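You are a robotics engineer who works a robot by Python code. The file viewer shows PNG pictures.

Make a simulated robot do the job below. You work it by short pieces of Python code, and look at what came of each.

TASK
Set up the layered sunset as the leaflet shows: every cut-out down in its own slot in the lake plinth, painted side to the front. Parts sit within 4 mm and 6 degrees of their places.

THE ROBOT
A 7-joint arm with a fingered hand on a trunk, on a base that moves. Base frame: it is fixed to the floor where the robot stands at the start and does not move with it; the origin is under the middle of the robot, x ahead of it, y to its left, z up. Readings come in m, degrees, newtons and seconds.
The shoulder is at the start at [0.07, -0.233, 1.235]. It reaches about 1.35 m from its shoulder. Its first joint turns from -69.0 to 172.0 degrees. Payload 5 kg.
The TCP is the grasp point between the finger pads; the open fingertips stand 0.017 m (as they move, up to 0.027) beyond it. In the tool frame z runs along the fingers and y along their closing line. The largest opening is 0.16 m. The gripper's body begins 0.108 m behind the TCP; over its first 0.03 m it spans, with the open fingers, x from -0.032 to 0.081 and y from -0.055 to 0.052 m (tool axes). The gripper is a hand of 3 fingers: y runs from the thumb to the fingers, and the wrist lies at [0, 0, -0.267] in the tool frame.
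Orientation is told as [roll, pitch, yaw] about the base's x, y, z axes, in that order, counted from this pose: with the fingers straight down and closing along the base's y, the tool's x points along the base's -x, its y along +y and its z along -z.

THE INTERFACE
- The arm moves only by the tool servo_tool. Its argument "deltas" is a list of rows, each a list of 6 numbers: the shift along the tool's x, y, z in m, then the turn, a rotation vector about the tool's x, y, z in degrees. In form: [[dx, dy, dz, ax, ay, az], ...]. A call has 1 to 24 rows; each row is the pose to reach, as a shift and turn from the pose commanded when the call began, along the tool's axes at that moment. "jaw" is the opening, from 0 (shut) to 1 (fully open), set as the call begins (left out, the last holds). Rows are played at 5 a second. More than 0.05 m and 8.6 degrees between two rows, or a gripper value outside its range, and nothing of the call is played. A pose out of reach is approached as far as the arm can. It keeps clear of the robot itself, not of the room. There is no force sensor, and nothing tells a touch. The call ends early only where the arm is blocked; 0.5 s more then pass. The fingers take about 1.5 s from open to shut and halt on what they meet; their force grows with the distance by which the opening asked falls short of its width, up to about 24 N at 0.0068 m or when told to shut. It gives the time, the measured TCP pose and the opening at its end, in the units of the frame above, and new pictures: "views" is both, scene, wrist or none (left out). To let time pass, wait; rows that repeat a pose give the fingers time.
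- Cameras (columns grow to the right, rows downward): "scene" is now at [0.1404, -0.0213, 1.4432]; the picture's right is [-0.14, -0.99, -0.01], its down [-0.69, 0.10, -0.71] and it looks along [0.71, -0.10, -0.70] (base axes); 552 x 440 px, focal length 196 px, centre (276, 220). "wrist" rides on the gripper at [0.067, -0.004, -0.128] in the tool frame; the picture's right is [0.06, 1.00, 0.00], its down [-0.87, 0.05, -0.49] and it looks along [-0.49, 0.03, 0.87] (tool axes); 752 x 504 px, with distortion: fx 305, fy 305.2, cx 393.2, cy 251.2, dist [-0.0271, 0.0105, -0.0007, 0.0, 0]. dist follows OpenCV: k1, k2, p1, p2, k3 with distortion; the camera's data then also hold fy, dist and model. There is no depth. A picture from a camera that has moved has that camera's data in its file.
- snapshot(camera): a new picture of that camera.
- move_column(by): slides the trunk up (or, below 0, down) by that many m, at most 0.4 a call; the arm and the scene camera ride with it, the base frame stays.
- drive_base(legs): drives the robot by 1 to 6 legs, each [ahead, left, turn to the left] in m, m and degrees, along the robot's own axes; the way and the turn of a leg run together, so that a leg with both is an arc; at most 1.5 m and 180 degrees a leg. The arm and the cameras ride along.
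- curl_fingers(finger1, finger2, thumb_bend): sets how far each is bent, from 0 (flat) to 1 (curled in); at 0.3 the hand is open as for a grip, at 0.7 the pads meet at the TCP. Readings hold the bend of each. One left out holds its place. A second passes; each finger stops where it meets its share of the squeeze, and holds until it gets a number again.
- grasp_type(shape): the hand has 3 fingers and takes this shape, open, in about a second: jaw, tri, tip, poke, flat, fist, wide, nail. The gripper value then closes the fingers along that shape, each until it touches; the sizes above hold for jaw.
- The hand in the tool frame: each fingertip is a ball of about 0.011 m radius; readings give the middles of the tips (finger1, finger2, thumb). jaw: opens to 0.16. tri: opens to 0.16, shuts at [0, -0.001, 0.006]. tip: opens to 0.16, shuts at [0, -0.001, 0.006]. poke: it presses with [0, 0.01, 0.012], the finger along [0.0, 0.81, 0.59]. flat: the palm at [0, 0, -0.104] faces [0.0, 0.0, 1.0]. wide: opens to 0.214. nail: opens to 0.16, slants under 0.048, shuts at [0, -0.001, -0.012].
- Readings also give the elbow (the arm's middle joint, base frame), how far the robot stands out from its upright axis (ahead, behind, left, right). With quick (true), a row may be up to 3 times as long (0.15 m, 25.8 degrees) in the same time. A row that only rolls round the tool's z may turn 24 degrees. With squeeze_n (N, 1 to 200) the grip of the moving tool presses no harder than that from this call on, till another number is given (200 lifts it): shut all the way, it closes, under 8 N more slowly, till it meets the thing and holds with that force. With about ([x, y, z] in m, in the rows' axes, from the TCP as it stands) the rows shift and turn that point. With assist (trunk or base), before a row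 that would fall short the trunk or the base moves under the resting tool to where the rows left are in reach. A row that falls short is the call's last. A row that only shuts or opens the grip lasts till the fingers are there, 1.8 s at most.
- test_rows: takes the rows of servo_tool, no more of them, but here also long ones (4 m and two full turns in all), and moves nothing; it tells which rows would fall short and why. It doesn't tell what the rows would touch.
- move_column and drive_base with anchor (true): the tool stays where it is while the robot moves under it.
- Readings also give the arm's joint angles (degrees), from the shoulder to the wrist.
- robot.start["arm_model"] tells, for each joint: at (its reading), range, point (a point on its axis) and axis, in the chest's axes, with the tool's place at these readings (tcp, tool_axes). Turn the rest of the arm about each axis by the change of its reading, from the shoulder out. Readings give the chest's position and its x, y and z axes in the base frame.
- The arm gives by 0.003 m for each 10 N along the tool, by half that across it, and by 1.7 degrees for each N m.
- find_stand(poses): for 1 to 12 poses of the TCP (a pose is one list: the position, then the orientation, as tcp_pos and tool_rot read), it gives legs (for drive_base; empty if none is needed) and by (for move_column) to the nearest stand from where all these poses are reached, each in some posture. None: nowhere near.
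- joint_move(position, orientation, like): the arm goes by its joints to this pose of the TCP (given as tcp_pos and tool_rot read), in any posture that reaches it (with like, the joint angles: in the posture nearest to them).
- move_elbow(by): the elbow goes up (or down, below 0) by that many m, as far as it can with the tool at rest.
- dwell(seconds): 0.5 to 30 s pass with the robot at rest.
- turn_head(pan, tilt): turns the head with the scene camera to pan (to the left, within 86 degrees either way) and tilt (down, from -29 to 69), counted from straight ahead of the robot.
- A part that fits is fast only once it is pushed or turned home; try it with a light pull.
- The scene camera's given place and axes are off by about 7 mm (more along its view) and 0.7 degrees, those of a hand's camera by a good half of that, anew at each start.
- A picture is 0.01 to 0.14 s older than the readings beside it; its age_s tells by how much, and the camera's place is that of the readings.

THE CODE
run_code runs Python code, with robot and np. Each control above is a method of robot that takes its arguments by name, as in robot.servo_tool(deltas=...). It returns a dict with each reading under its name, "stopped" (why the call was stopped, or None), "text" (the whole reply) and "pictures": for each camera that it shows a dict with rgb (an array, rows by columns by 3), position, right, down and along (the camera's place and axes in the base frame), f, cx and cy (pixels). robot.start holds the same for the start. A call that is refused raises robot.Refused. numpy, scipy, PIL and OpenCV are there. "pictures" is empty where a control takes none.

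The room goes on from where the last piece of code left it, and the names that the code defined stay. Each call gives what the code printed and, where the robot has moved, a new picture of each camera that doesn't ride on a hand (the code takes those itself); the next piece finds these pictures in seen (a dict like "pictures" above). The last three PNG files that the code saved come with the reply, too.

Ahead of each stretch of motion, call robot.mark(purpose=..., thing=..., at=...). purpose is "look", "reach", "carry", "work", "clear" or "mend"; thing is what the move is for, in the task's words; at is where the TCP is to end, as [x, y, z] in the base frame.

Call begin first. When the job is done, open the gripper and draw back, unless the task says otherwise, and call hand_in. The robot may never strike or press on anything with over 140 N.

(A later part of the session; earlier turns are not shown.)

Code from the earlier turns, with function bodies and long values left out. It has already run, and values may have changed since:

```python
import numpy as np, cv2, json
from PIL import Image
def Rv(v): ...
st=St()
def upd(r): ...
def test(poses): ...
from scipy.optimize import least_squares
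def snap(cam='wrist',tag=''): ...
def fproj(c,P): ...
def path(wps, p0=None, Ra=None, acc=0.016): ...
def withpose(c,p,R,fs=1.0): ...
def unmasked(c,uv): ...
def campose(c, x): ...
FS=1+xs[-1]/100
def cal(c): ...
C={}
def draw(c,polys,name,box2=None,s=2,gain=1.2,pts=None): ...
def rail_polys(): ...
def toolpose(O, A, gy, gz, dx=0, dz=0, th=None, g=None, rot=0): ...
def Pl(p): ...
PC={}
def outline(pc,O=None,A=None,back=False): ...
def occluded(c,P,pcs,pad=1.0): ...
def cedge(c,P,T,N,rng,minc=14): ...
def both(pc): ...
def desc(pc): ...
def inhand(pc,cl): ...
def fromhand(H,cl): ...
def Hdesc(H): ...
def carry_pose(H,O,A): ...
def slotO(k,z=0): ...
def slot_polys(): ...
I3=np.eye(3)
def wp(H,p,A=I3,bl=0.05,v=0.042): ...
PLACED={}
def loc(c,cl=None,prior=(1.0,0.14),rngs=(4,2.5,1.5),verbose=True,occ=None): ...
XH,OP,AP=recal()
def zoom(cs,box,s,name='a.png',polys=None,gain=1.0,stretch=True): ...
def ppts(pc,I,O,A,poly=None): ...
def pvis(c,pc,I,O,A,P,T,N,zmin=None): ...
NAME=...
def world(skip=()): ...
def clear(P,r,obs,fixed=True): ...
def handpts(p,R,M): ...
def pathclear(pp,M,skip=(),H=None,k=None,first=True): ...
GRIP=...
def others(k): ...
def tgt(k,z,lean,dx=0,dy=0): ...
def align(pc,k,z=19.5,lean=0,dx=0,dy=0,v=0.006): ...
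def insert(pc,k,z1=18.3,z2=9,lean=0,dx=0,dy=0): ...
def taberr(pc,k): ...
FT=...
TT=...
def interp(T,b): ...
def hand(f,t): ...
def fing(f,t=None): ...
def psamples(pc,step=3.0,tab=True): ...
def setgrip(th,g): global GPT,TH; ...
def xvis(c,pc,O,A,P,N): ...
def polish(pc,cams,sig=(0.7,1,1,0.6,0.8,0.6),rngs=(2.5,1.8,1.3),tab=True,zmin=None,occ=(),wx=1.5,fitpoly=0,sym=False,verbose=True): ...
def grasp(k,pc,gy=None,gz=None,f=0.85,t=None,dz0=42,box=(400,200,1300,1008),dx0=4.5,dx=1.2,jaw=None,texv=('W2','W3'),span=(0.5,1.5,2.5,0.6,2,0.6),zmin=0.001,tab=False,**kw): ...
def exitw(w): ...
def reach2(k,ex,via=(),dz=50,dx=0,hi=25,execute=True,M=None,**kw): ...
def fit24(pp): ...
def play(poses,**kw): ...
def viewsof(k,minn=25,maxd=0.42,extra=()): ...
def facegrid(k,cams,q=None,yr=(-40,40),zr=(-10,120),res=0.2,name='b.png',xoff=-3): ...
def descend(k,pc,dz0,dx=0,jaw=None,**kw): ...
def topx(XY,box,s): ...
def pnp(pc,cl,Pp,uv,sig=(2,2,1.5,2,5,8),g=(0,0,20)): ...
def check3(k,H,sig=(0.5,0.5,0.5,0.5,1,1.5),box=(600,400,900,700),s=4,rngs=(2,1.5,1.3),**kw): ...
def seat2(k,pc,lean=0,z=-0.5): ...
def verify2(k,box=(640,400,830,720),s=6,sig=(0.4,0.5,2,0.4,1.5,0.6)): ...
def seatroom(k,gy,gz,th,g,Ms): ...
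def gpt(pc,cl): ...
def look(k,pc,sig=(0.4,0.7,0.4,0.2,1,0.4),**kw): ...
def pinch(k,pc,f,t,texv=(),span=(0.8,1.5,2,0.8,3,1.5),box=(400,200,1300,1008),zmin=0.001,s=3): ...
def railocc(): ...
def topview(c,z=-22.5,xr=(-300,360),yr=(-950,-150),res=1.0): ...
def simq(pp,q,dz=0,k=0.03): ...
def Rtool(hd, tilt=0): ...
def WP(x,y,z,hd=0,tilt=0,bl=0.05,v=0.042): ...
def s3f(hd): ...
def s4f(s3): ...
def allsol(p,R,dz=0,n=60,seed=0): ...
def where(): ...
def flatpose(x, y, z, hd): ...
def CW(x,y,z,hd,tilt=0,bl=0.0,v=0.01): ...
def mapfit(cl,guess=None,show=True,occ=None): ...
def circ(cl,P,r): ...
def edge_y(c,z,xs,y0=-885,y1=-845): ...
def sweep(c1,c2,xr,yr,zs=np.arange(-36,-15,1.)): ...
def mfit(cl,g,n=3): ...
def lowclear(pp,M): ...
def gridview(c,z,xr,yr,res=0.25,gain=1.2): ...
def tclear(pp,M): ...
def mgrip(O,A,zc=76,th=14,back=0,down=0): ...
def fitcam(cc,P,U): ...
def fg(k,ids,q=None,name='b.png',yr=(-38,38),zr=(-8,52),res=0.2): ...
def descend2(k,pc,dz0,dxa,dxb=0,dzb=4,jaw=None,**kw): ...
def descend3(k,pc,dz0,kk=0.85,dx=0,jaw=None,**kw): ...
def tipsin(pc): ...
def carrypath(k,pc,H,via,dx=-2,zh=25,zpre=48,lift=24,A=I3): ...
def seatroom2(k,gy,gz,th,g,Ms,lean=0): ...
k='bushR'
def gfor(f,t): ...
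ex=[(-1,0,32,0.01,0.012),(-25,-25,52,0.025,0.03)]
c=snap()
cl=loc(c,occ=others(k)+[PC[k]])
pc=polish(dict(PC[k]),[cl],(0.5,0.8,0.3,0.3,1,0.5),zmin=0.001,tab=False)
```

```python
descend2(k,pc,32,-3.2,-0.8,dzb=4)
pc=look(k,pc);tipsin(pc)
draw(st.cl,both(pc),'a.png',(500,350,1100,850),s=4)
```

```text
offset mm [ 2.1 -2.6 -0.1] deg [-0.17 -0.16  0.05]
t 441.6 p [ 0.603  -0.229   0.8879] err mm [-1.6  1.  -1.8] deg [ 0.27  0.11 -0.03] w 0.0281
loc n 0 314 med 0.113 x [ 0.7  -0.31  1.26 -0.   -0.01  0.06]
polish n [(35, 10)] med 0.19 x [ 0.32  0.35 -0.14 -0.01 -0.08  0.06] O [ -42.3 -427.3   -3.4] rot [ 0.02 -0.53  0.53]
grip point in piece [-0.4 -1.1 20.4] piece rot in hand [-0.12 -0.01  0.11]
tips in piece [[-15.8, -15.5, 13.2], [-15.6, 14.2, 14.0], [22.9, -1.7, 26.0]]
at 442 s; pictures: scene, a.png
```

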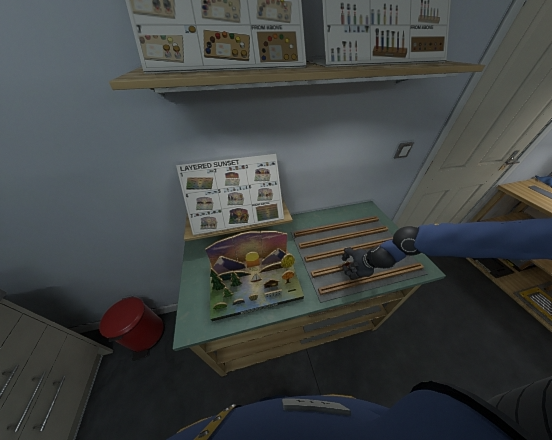

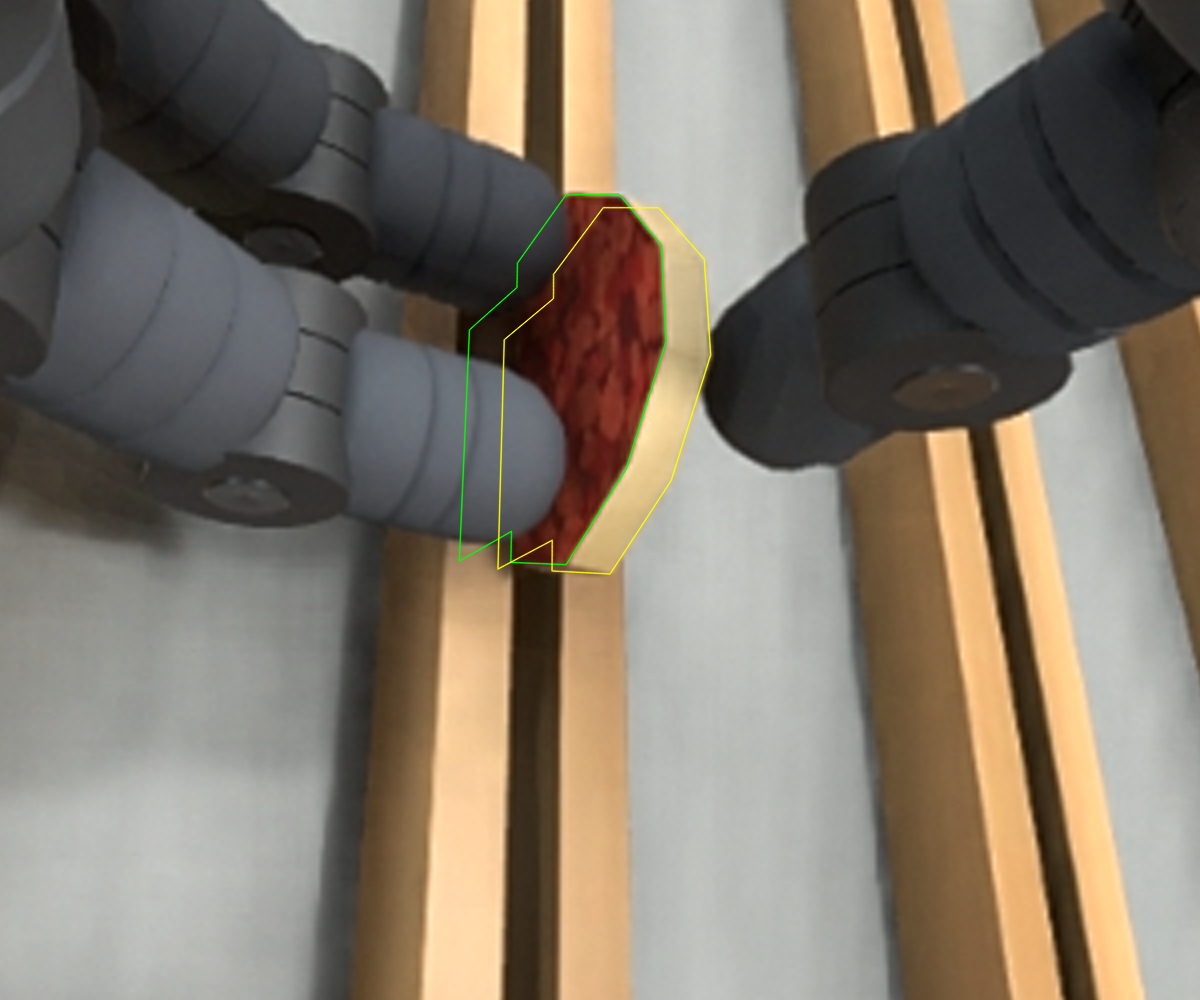

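```python
r=robot.curl_fingers(thumb_bend=0.625);upd(r);print(r['bend'],r['fingertips'])
fing(0.83)
c=snap();cl=loc(c,occ=others(k)+[pc]);st.cl=cl
q=pc
for _ in range(2): q=polish(q,[cl],(1.0,0.5,0.8,0.4,3,1),rngs=(3,2,1.3),zmin=0.001,tab=False)
H=inhand(q,cl);print(Hdesc(H));tipsin(q)
zoom([cl,cl],(690,420,900,680),7,'a.png',polys=[[],both(q)])
```

```text
[0.75, 0.75, 0.61] [[0.0144, 0.0005, -0.0007], [-0.0153, 0.0, -0.0013], [0.0005, -0.0266, 0.0037]]
bend [0.78, 0.78, 0.62] tips [[0.0152, -0.0068, -0.0072], [-0.0144, -0.0063, -0.0072], [-0.0001, -0.0292, 0.0059]] w 0.0151 
loc n 0 313 med 0.115 x [-0.51 -0.33  1.33 -0.02 -0.02  0.08]
polish n [(25, 10)] med 0.14 x [ 0.37  0.23  0.26 -0.27 -2.66  0.25] O [ -41.9 -427.1   -3.2] rot [-0.24 -3.19  0.78]
polish n [(25, 10)] med 0.19 x [ 0.08 -0.02 -0.03 -0.14 -0.14 -0.01] O [ -41.8 -427.1   -3.2] rot [-0.37 -3.33  0.77]
grip point in piece [-1.6 -1.4 20.1] piece rot in hand [-0.53 -3.01  0.34]
tips in piece [[-13.3, -16.6, 22.5], [-13.5, 13.0, 22.5], [12.6, -1.4, 19.3]]
at 444 s; pictures: scene, a.png
```

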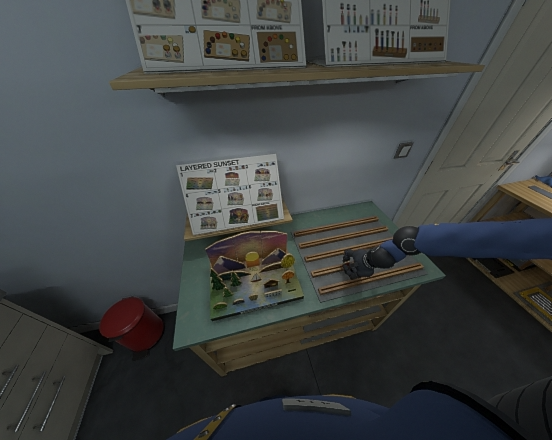

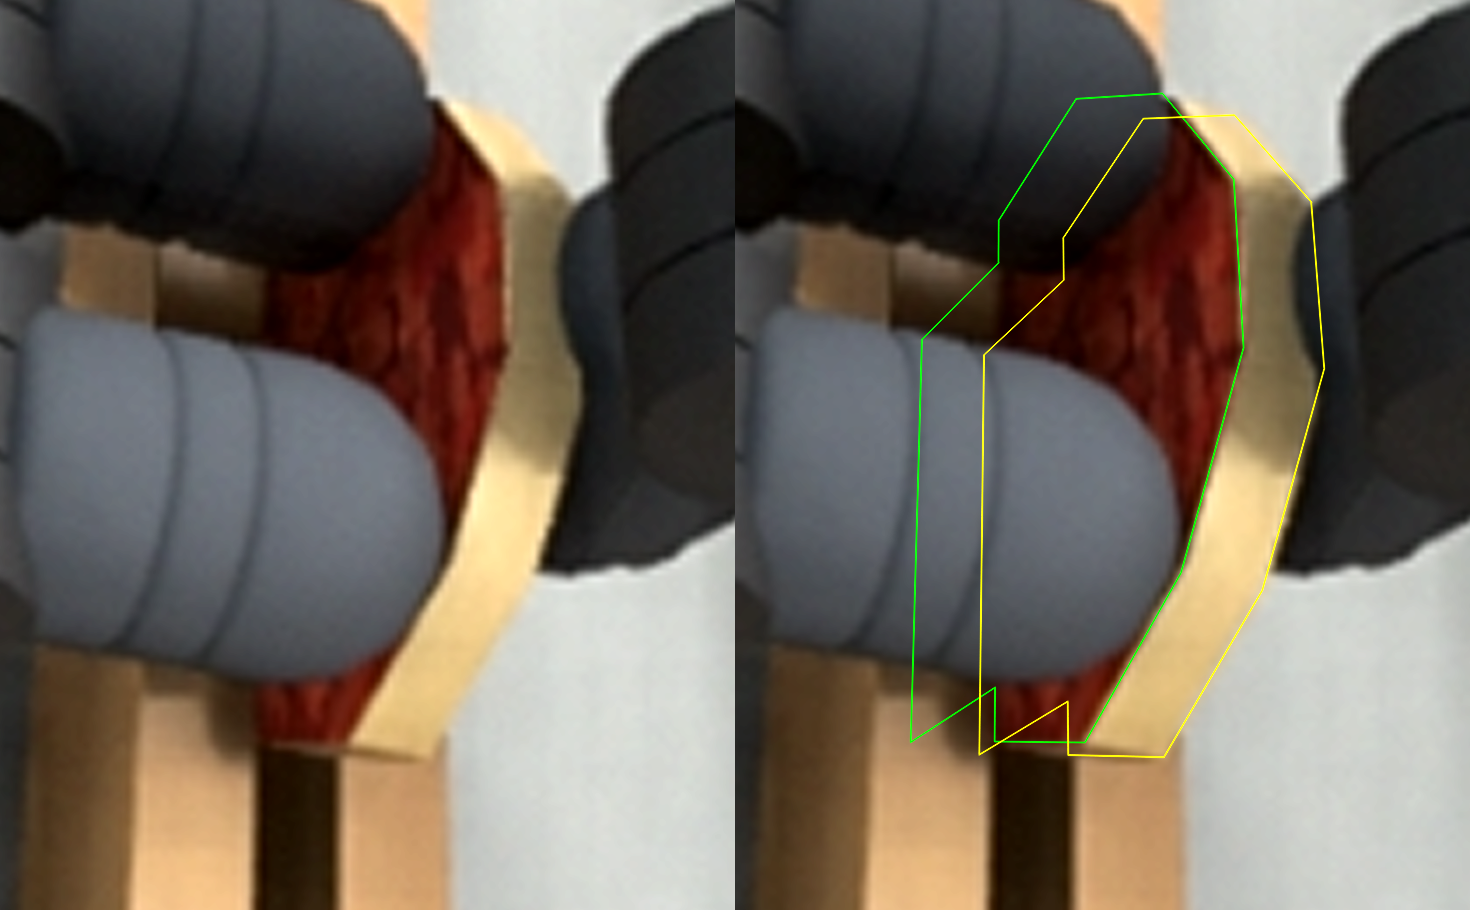

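```python
pc=q;HSHUT=hand(0.785,0.62)
A0=Rv([0,-2,0])
w=[(st.p+AP@np.array([-0.5,0,25])/1000,st.R,0.004,0.008),wp(H,(-85,-360,52),A0,bl=0.04),wp(H,(-125,-230,52),A0,bl=0.04),wp(H,slotO(k)*1000+[-12,-5,45],A0,bl=0.025,v=0.03),wp(H,slotO(k)*1000+[-2,0,26],A0,v=0.015)]
pp=path(w);print(len(pp));pathclear(pp,HSHUT,H=H,k=k);tt=test(pp);print(tt[:30])
if tt.startswith('every row'):
    robot.mark(purpose='carry',thing=NAME[k],at=[float(x) for x in carry_pose(H,slotO(k),I3)[0]])
    play(pp);print(st.last['bend'],st.last['fingertips'])
    q,q2=check3(k,H,box=(640,420,900,700),s=4.5,sig=(1,0.5,0.5,0.6,5,1),rngs=(3,3,2,1.5,1.3))
    draw(st.cl,slot_polys(),'b.png',s=2,pts=st.cl['mpts'])
```

```text
13
hand  0:12rail4 1:20rail4 11:22maple 12:15maple
piece 0:-3rail4 1:-3rail4 2:-2rail4 3:6rail4 4:15rail4 11:17plinth 12:7plinth
every row is in reach
fingerti
t 446.9 p [0.5111 0.0443 0.9171] err mm [-2.2  0.9 -0.3] deg [ 0.19 -0.   -0.17] w 0.0139
[0.79, 0.79, 0.62] [[0.0159, -0.0086, -0.0076], [-0.015, -0.0082, -0.0075], [0.0002, -0.029, 0.0046]]
loc n 4 0 med 0.07 x [-0.31 -0.2  -0.06  0.01 -0.02 -0.  ]
by grip O [-103.4 -147.5   24.6] rot [ 0.05 -2.08 -0.24]
tab corner errors [-2.7  0.6  8.6] [-2.9  0.6  8.6]
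polish n [(32, 7)] med 0.41 x [ 0.28  0.65  0.8   0.22 -3.15  2.25] O [-103.1 -146.8   25.4] rot [ 0.22 -5.23  2.02]
grip point in piece [-0.9 -2.  19.4] piece rot in hand [-0.36 -6.15  2.61]
tab corner errors [-2.3  1.3  9.5] [-1.   1.3  9.4]
at 447 s; pictures: scene, a.png, b.png
```

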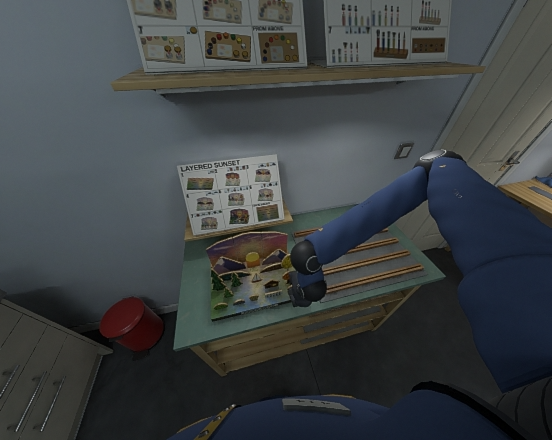

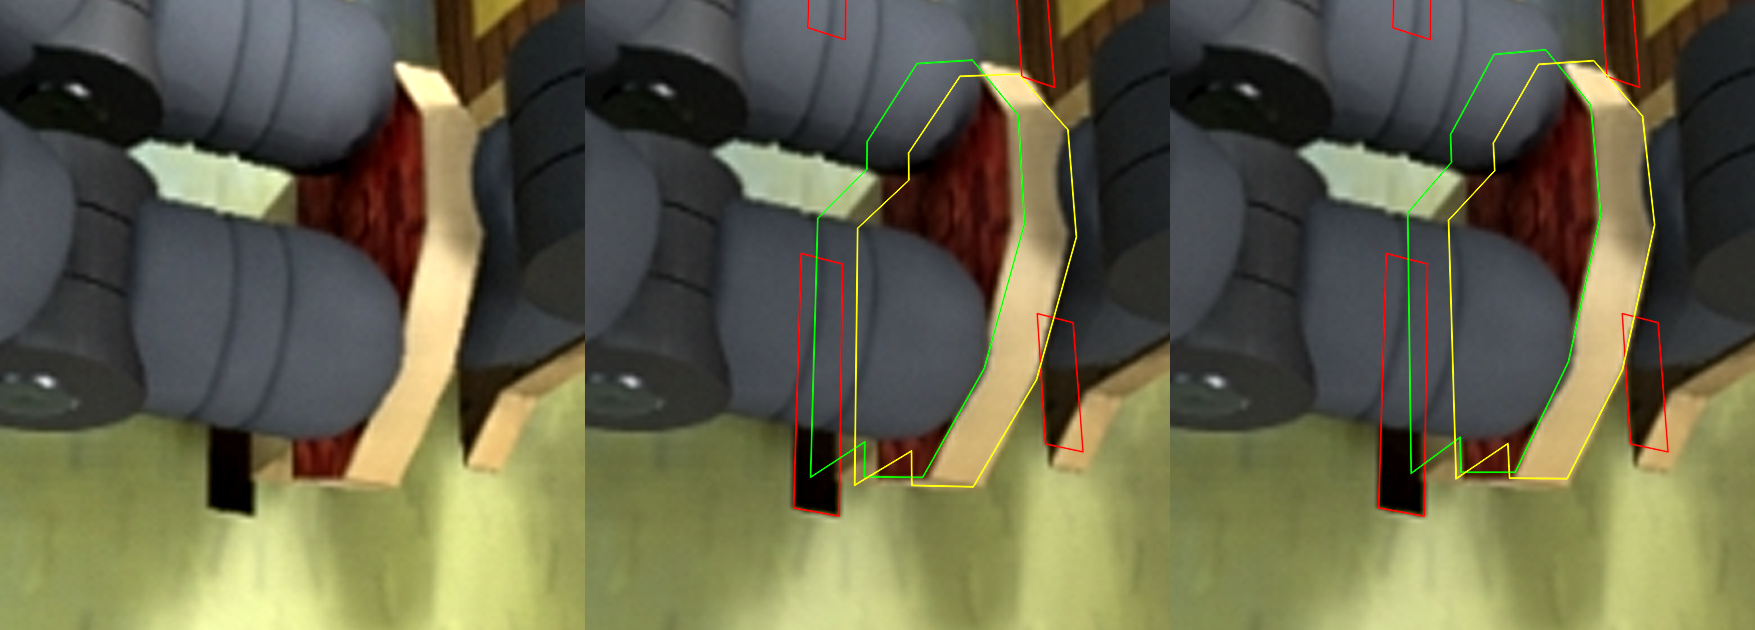

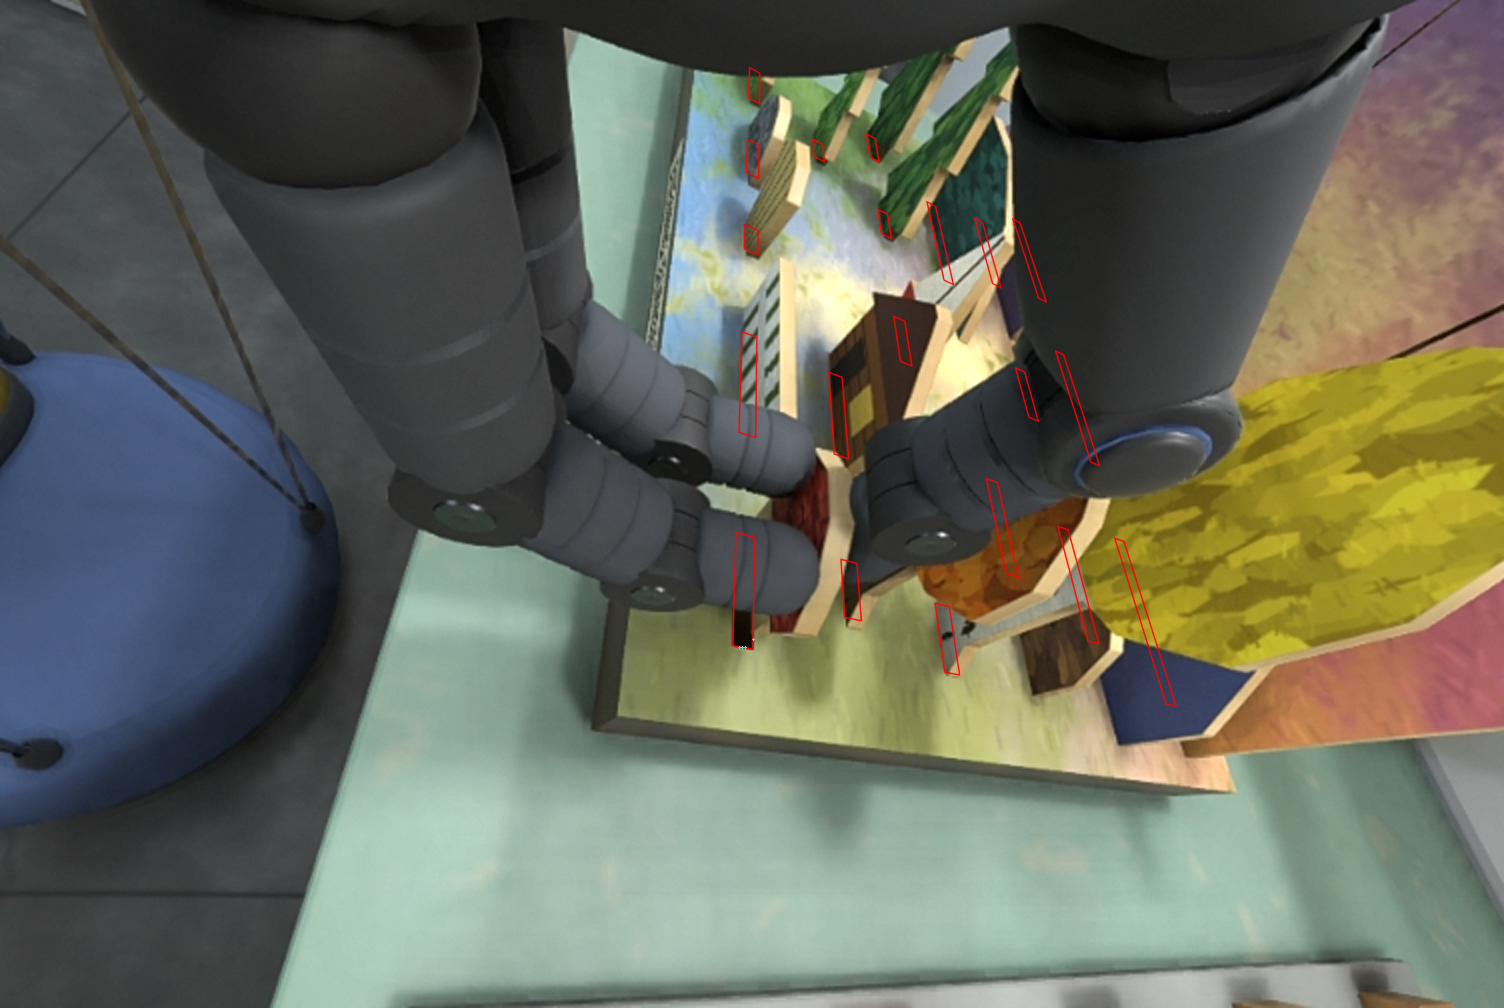

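```python
cl=st.cl
Pp=[(-3,18.4,25.9),(3,18.4,25.9),(-3,6.3,34.2),(-3,-6.3,34.2),(3,-6.3,34.2),(-3,-25.9,13.3),(3,-25.9,13.3),(-3,-22.1,0),(-2.6,-18,-14.6),(-2.6,18,0)]
XY=[(395,62),(441,73),(423,110),(427,217),(483,232),(343,480),(398,487),(293,478),(251,478),(295,174)]
q3=pnp(q,cl,Pp,topx(XY,(640,420),4.5),sig=(2,1,1,1,10,2))
q3=polish(q3,[cl],(0.4,0.3,0.3,0.3,1,0.5),rngs=(1.5,1.3))
pc=q3;H=inhand(pc,cl);print(Hdesc(H));taberr(pc,k);tipsin(pc)
zoom([cl,cl],(680,420,900,680),7,'a.png',polys=[[],slot_polys()+both(pc)])
for lean in (0,-2,-4): print(lean,['%.1f %s'%clear(*handpts(*carry_pose(H,*tgt(k,z,lean)),HSHUT),world((k,))) for z in (19,10,0)])
```

```text
pnp [ 0.35  0.03  0.3  -0.18 -4.92 -1.04] res [ 1.5  0.5  0.9  0.2 -0.7 -0.4 -0.7 -0.6 -0.5 -0.   0.3  0.7  0.7  0.3
  0.  -0.1  0.  -0.7 -1.4  0.1] O [-101.3 -147.5   25. ] rot [-0.12 -6.99 -1.28]
polish n [(48, 5)] med 0.18 x [-0.1   0.09  0.05  0.05 -0.31  0.59] O [-101.4 -147.4   25.1] rot [-0.12 -7.31 -0.69]
grip point in piece [-1.7 -1.6 19.9] piece rot in hand [-0.66 -8.24 -0.09]
tab corner errors [0.8 0.5 9.2] [0.4 0.5 9.2]
tips in piece [[-11.4, -17.5, 24.2], [-11.8, 13.4, 24.4], [11.7, -1.7, 19.0]]
0 ['4.4 maple', '2.2 maple', '0.8 maple']
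-2 ['7.5 maple', '5.5 maple', '3.8 maple']
-4 ['10.7 maple', '8.8 maple', '6.8 maple']
at 447 s; pictures: a.png
```

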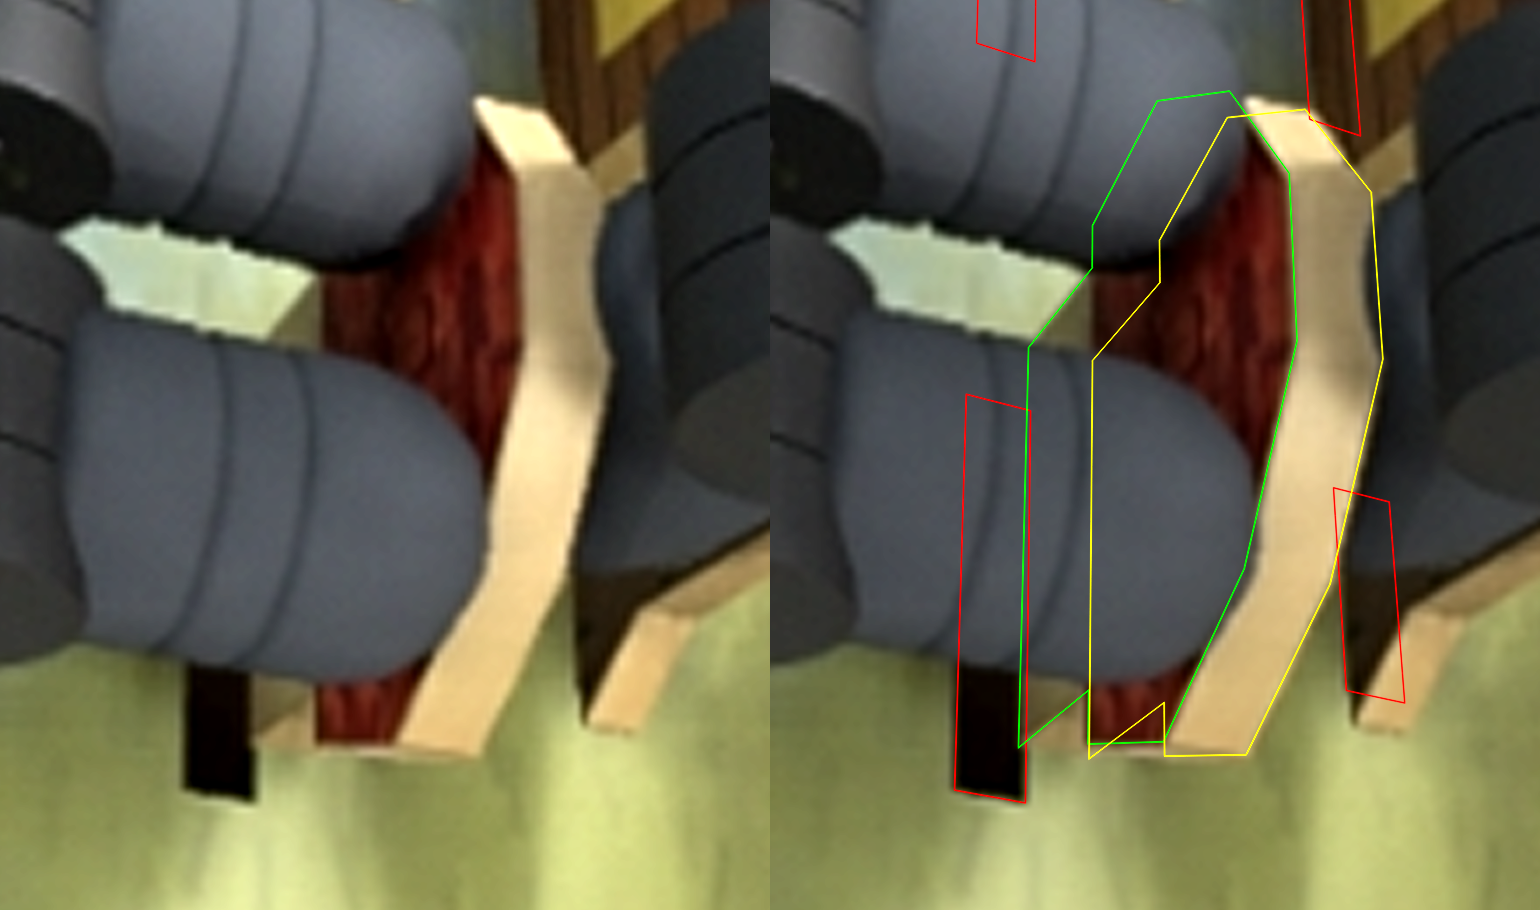

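```python
align(pc,k,z=20.3,lean=-3.6)
q,q2=check3(k,H,box=(680,420,900,680),s=5,sig=(0.3,0.3,0.3,0.3,1,0.5))
```

```text
t 448.1 p [0.5129 0.0451 0.9137] err mm [-1.9  2.4 -0.1] deg [ 0.41 -0.08 -0.03] w 0.0139
loc n 6 0 med 0.131 x [ 0.49 -0.79 -1.46 -0.07 -0.01  0.05]
by grip O [-101.4 -146.8   23.3] rot [ 0.39 -3.68  0.14]
tab corner errors [-0.4  1.3  7.5] [-0.3  1.3  7.3]
polish n [(48, 6)] med 0.21 x [ 0.   -0.    0.04  0.02 -0.15  0.12] O [-101.4 -146.8   23.4] rot [ 0.4  -3.83  0.26]
grip point in piece [-1.7 -1.5 19.9] piece rot in hand [-0.65 -8.39  0.03]
tab corner errors [-0.4  1.3  7.5] [-0.2  1.3  7.3]
at 448 s; pictures: scene, a.png
```

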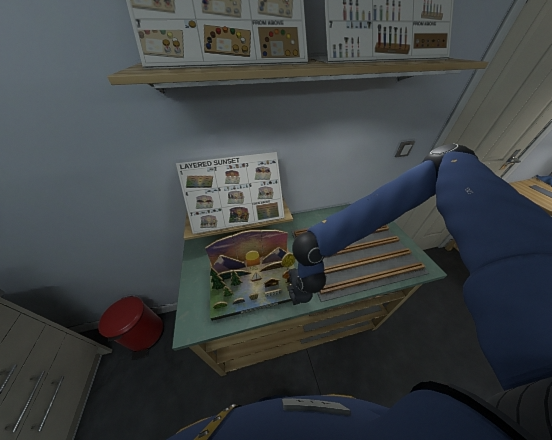

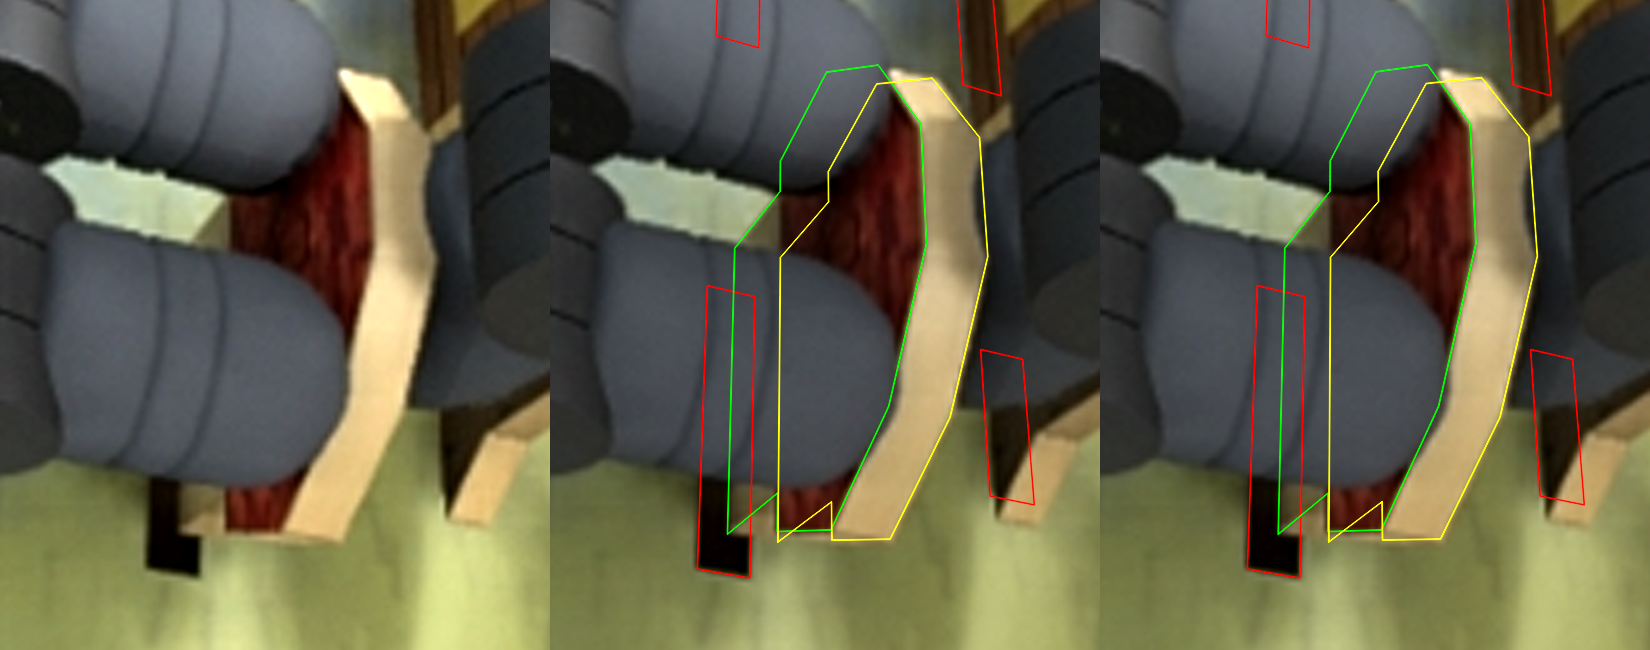

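```python
pc=q2;H=inhand(pc,st.cl)
insert(pc,k,z1=19.0,z2=10,lean=-3.8,dx=0,dy=0.2)
q,q2=check3(k,H,box=(680,420,900,680),s=5,sig=(0.5,0.5,0.5,0.5,2,0.7),zmin=0.0005)
print(st.last['bend'])
```

```text
t 449.3 p [0.5149 0.0438 0.8983] err mm [-0.9  1.8 -2.3] deg [-0.02  0.17  0.25] w 0.014
loc n 1 0 med 0.078 x [ 0.56 -0.    0.07  0.    0.05 -0.02]
by grip O [-101.7 -148.2    5.2] rot [-0.39 -2.9   0.39]
tab corner errors [ -1.   -0.3 -10.9] [ -0.8  -0.3 -10.6]
polish n [(31, 7)] med 0.22 x [-0.02 -0.17  0.19 -0.12  0.55  0.01] O [-101.7 -148.4    5.4] rot [-0.52 -2.35  0.39]
grip point in piece [-1.9 -1.4 19.7] piece rot in hand [-0.78 -7.84  0.03]
tab corner errors [ -1.2  -0.5 -10.7] [ -0.9  -0.5 -10.4]
[0.79, 0.79, 0.62]
at 449 s; pictures: scene, a.png
```

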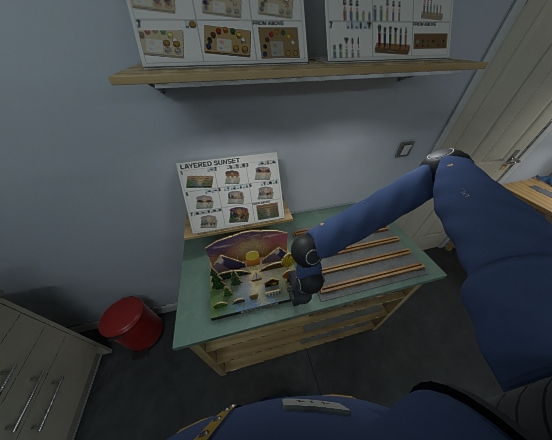

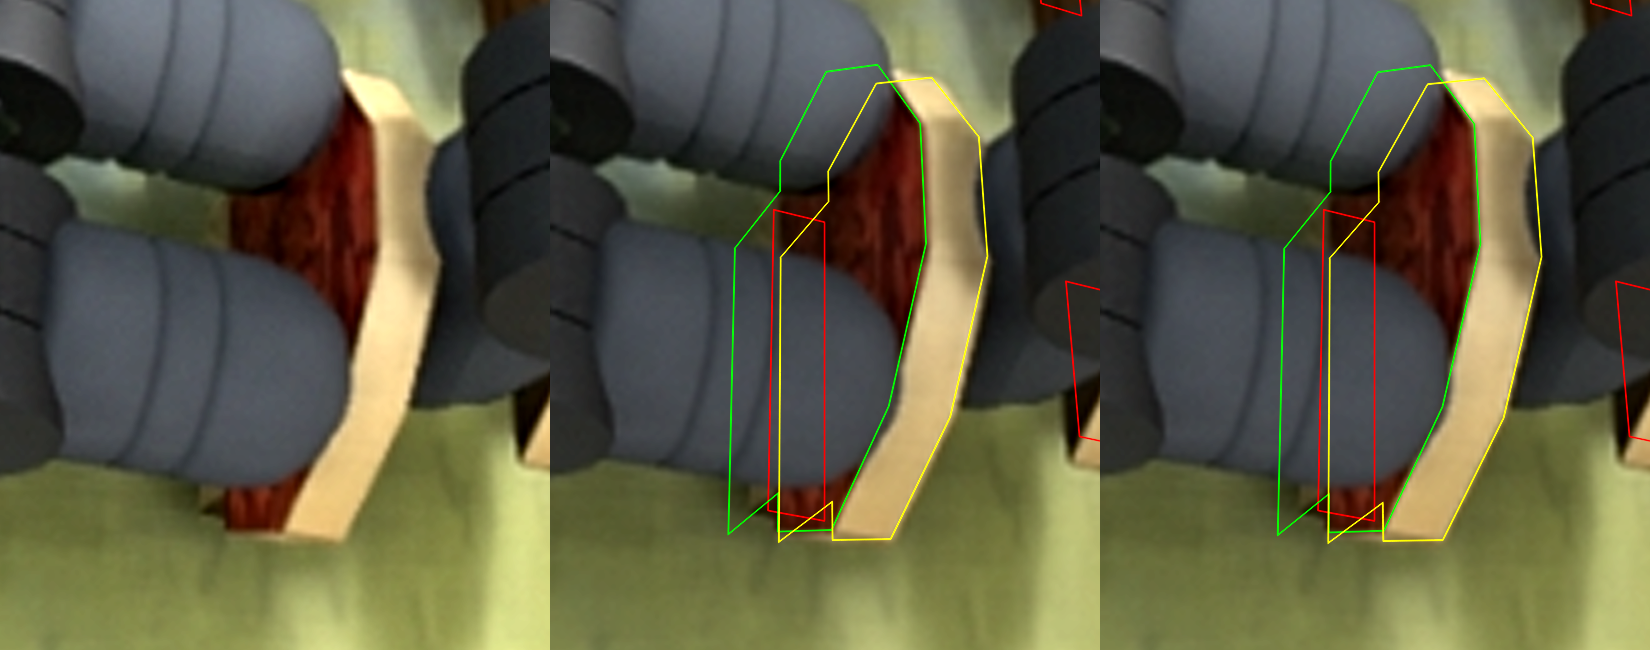

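```python
def loc2(c,skip=(),extra=(),prior=(2.0,0.2),rngs=(5,4,3,2,1.5),cl0=None,names=None):
    c0=cal(c) if cl0 is None else cl0;x=np.zeros(6)
    names=[n for n in PLACED if n not in skip] if names is None else names
    for rng in rngs:
        cc=withpose(c0,*campose(c0,x),FS);PP_,MM,NN=[],[],[]
        for n in names:
            q=PLACED[n];I=psamples(q,tab=False);P,T,N=ppts(q,I,q['O'],q['A'])
            if ((P-cc['position'])@cc['along']).min()<0.03: continue
            uv=fproj(cc,P)
            if not ((uv[:,0]>4)&(uv[:,0]<747)&(uv[:,1]>3)&(uv[:,1]<500)).any(): continue
            m,nn,ok=cedge(cc,P,T,N,rng);ok&=pvis(cc,q,I,q['O'],q['A'],P,T,N,0.0005)&unmasked(c,m)&(P[:,2]<0.06)
            ok&=~occluded(cc,P,[v for kk,v in PLACED.items() if kk!=n and kk not in skip]+list(extra))
            PP_.append(P[ok]);MM.append(m[ok]);NN.append(nn[ok])
        P,m,nn=map(np.concatenate,(PP_,MM,NN))
        def f(x):
            cc=withpose(c0,*campose(c0,x),FS);return np.r_[((fproj(cc,P)-m)*nn).sum(1),x[:3]/prior[0]*0.4,x[3:]/prior[1]*0.4]
        def loss(z):
            r=np.array([np.log1p(z),1/(1+z),-1/(1+z)**2]);r[0,-6:]=z[-6:];r[1,-6:]=1;r[2,-6:]=0;return r
        s=least_squares(f,x,loss=loss,f_scale=0.3*rng);x=s.x
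    out=withpose(c0,*campose(c0,x),FS);out['mpts']=m;print('loc2 n',len(P),'med',round(np.median(np.abs(s.fun[:-6])),2),'x',np.round(x,2));return out
craw=C[st.cl['id']]
cl=loc2(craw,extra=[q2],names=['maple','birch','fence','cabin','reed','rock','hillR','firM','mtR'])
Hq=inhand(q2,st.cl);pcx=dict(PC[k],**dict(zip('OA',fromhand(Hq,cl))));print(desc(pcx));taberr(pcx,k)
draw(cl,slot_polys()[-1:]+[(outline(v),(0,255,255)) for v in PLACED.values()]+both(pcx),'a.png',(560,100,1300,800),s=5)
```

```text
Traceback (most recent call last):
  File "code293", line 21, in <module>
    craw=C[st.cl['id']]
         ~^^^^^^^^^^^^^
KeyError: 177
at 449 s; pictures: none, as the robot has not moved
```

```python
craw=snap()
cl=loc2(craw,extra=[q2],names=['maple','birch','fence','cabin','reed','rock','hillR','firM','mtR'])
Hq=inhand(q2,st.cl);pcx=dict(PC[k],**dict(zip('OA',fromhand(Hq,cl))));print(desc(pcx));taberr(pcx,k)
draw(cl,slot_polys()[-1:]+[(outline(v),(0,255,255)) for v in PLACED.values()]+both(pcx),'a.png',(560,100,1300,800),s=5)
```

```text
loc2 n 335 med 0.27 x [-1.61  0.39 -0.42  0.21  0.19  0.03]
O [-100.2 -148.7    6.3] rot [-0.73 -2.21  0.35]
tab corner errors [ 0.4 -0.9 -9.9] [ 0.6 -0.9 -9.4]
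at 449 s; pictures: a.png
```

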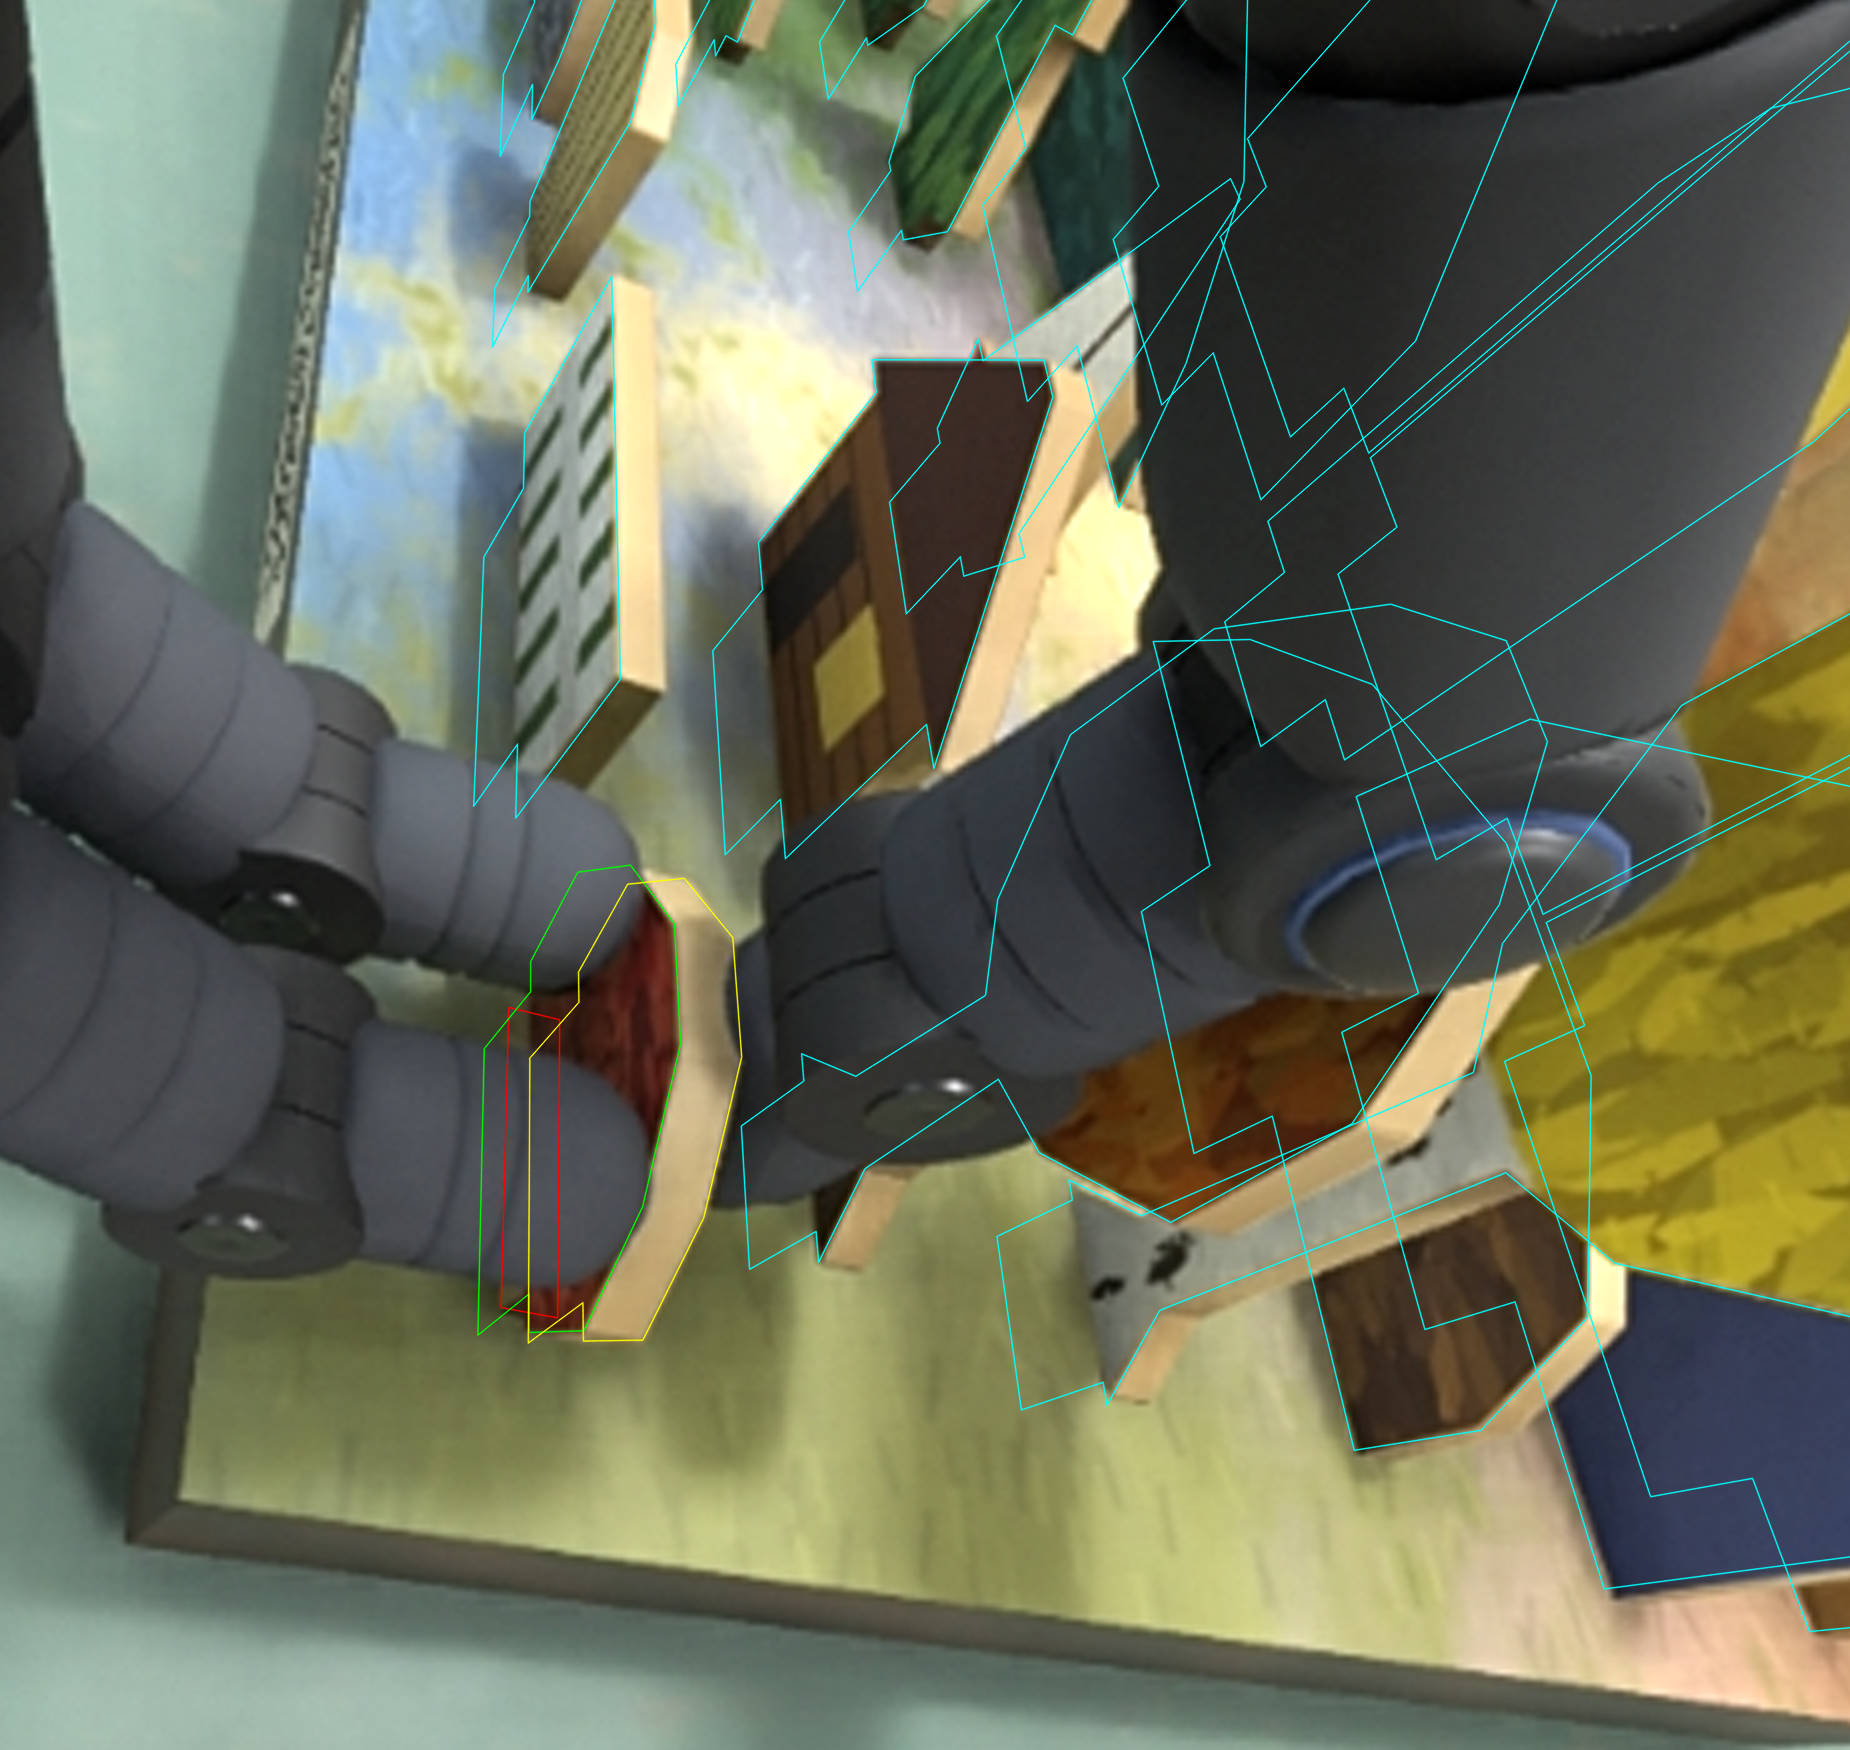

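```python
pc=pcx
seat2(k,pc,lean=-2.5,z=-1.0)
c=snap()
from PIL import Image
Image.fromarray(c['rgb']).save('w.png')
```

```text
t 450.4 p [0.5126 0.0441 0.8908] err mm [-3.   1.9 -2.3] deg [ 0.17 -0.12  0.18] w 0.014
at 450 s; pictures: scene, w.png
```

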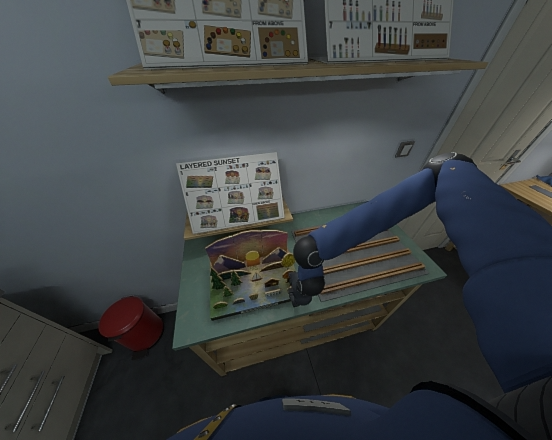

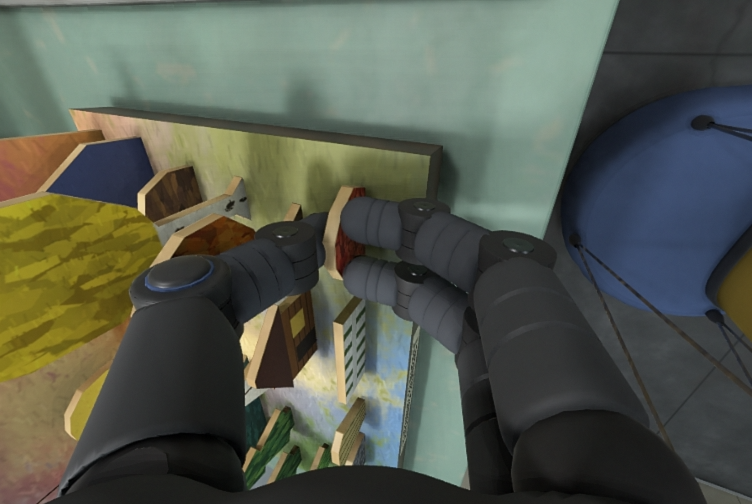

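```python
q0=dict(PC[k],O=slotO(k),A=I3)
cl=loc2(c,extra=[q0],names=['maple','birch','fence','cabin','reed','rock','hillR','firM','mtR'])
q=polish(q0,[cl],tab=False,zmin=0.0005)
zoom([cl,cl],(660,400,900,680),6,'a.png',polys=[[],both(q)])
```

```text
loc2 n 332 med 0.27 x [-0.02 -1.29 -0.38  0.06  0.07 -0.02]
polish n [(22, 11)] med 0.35 x [-0.76 -0.52  0.08 -0.47 -0.9   0.11] O [-100.8 -148.5    0.1] rot [-0.47 -0.9   0.11]
at 450 s; pictures: a.png
```

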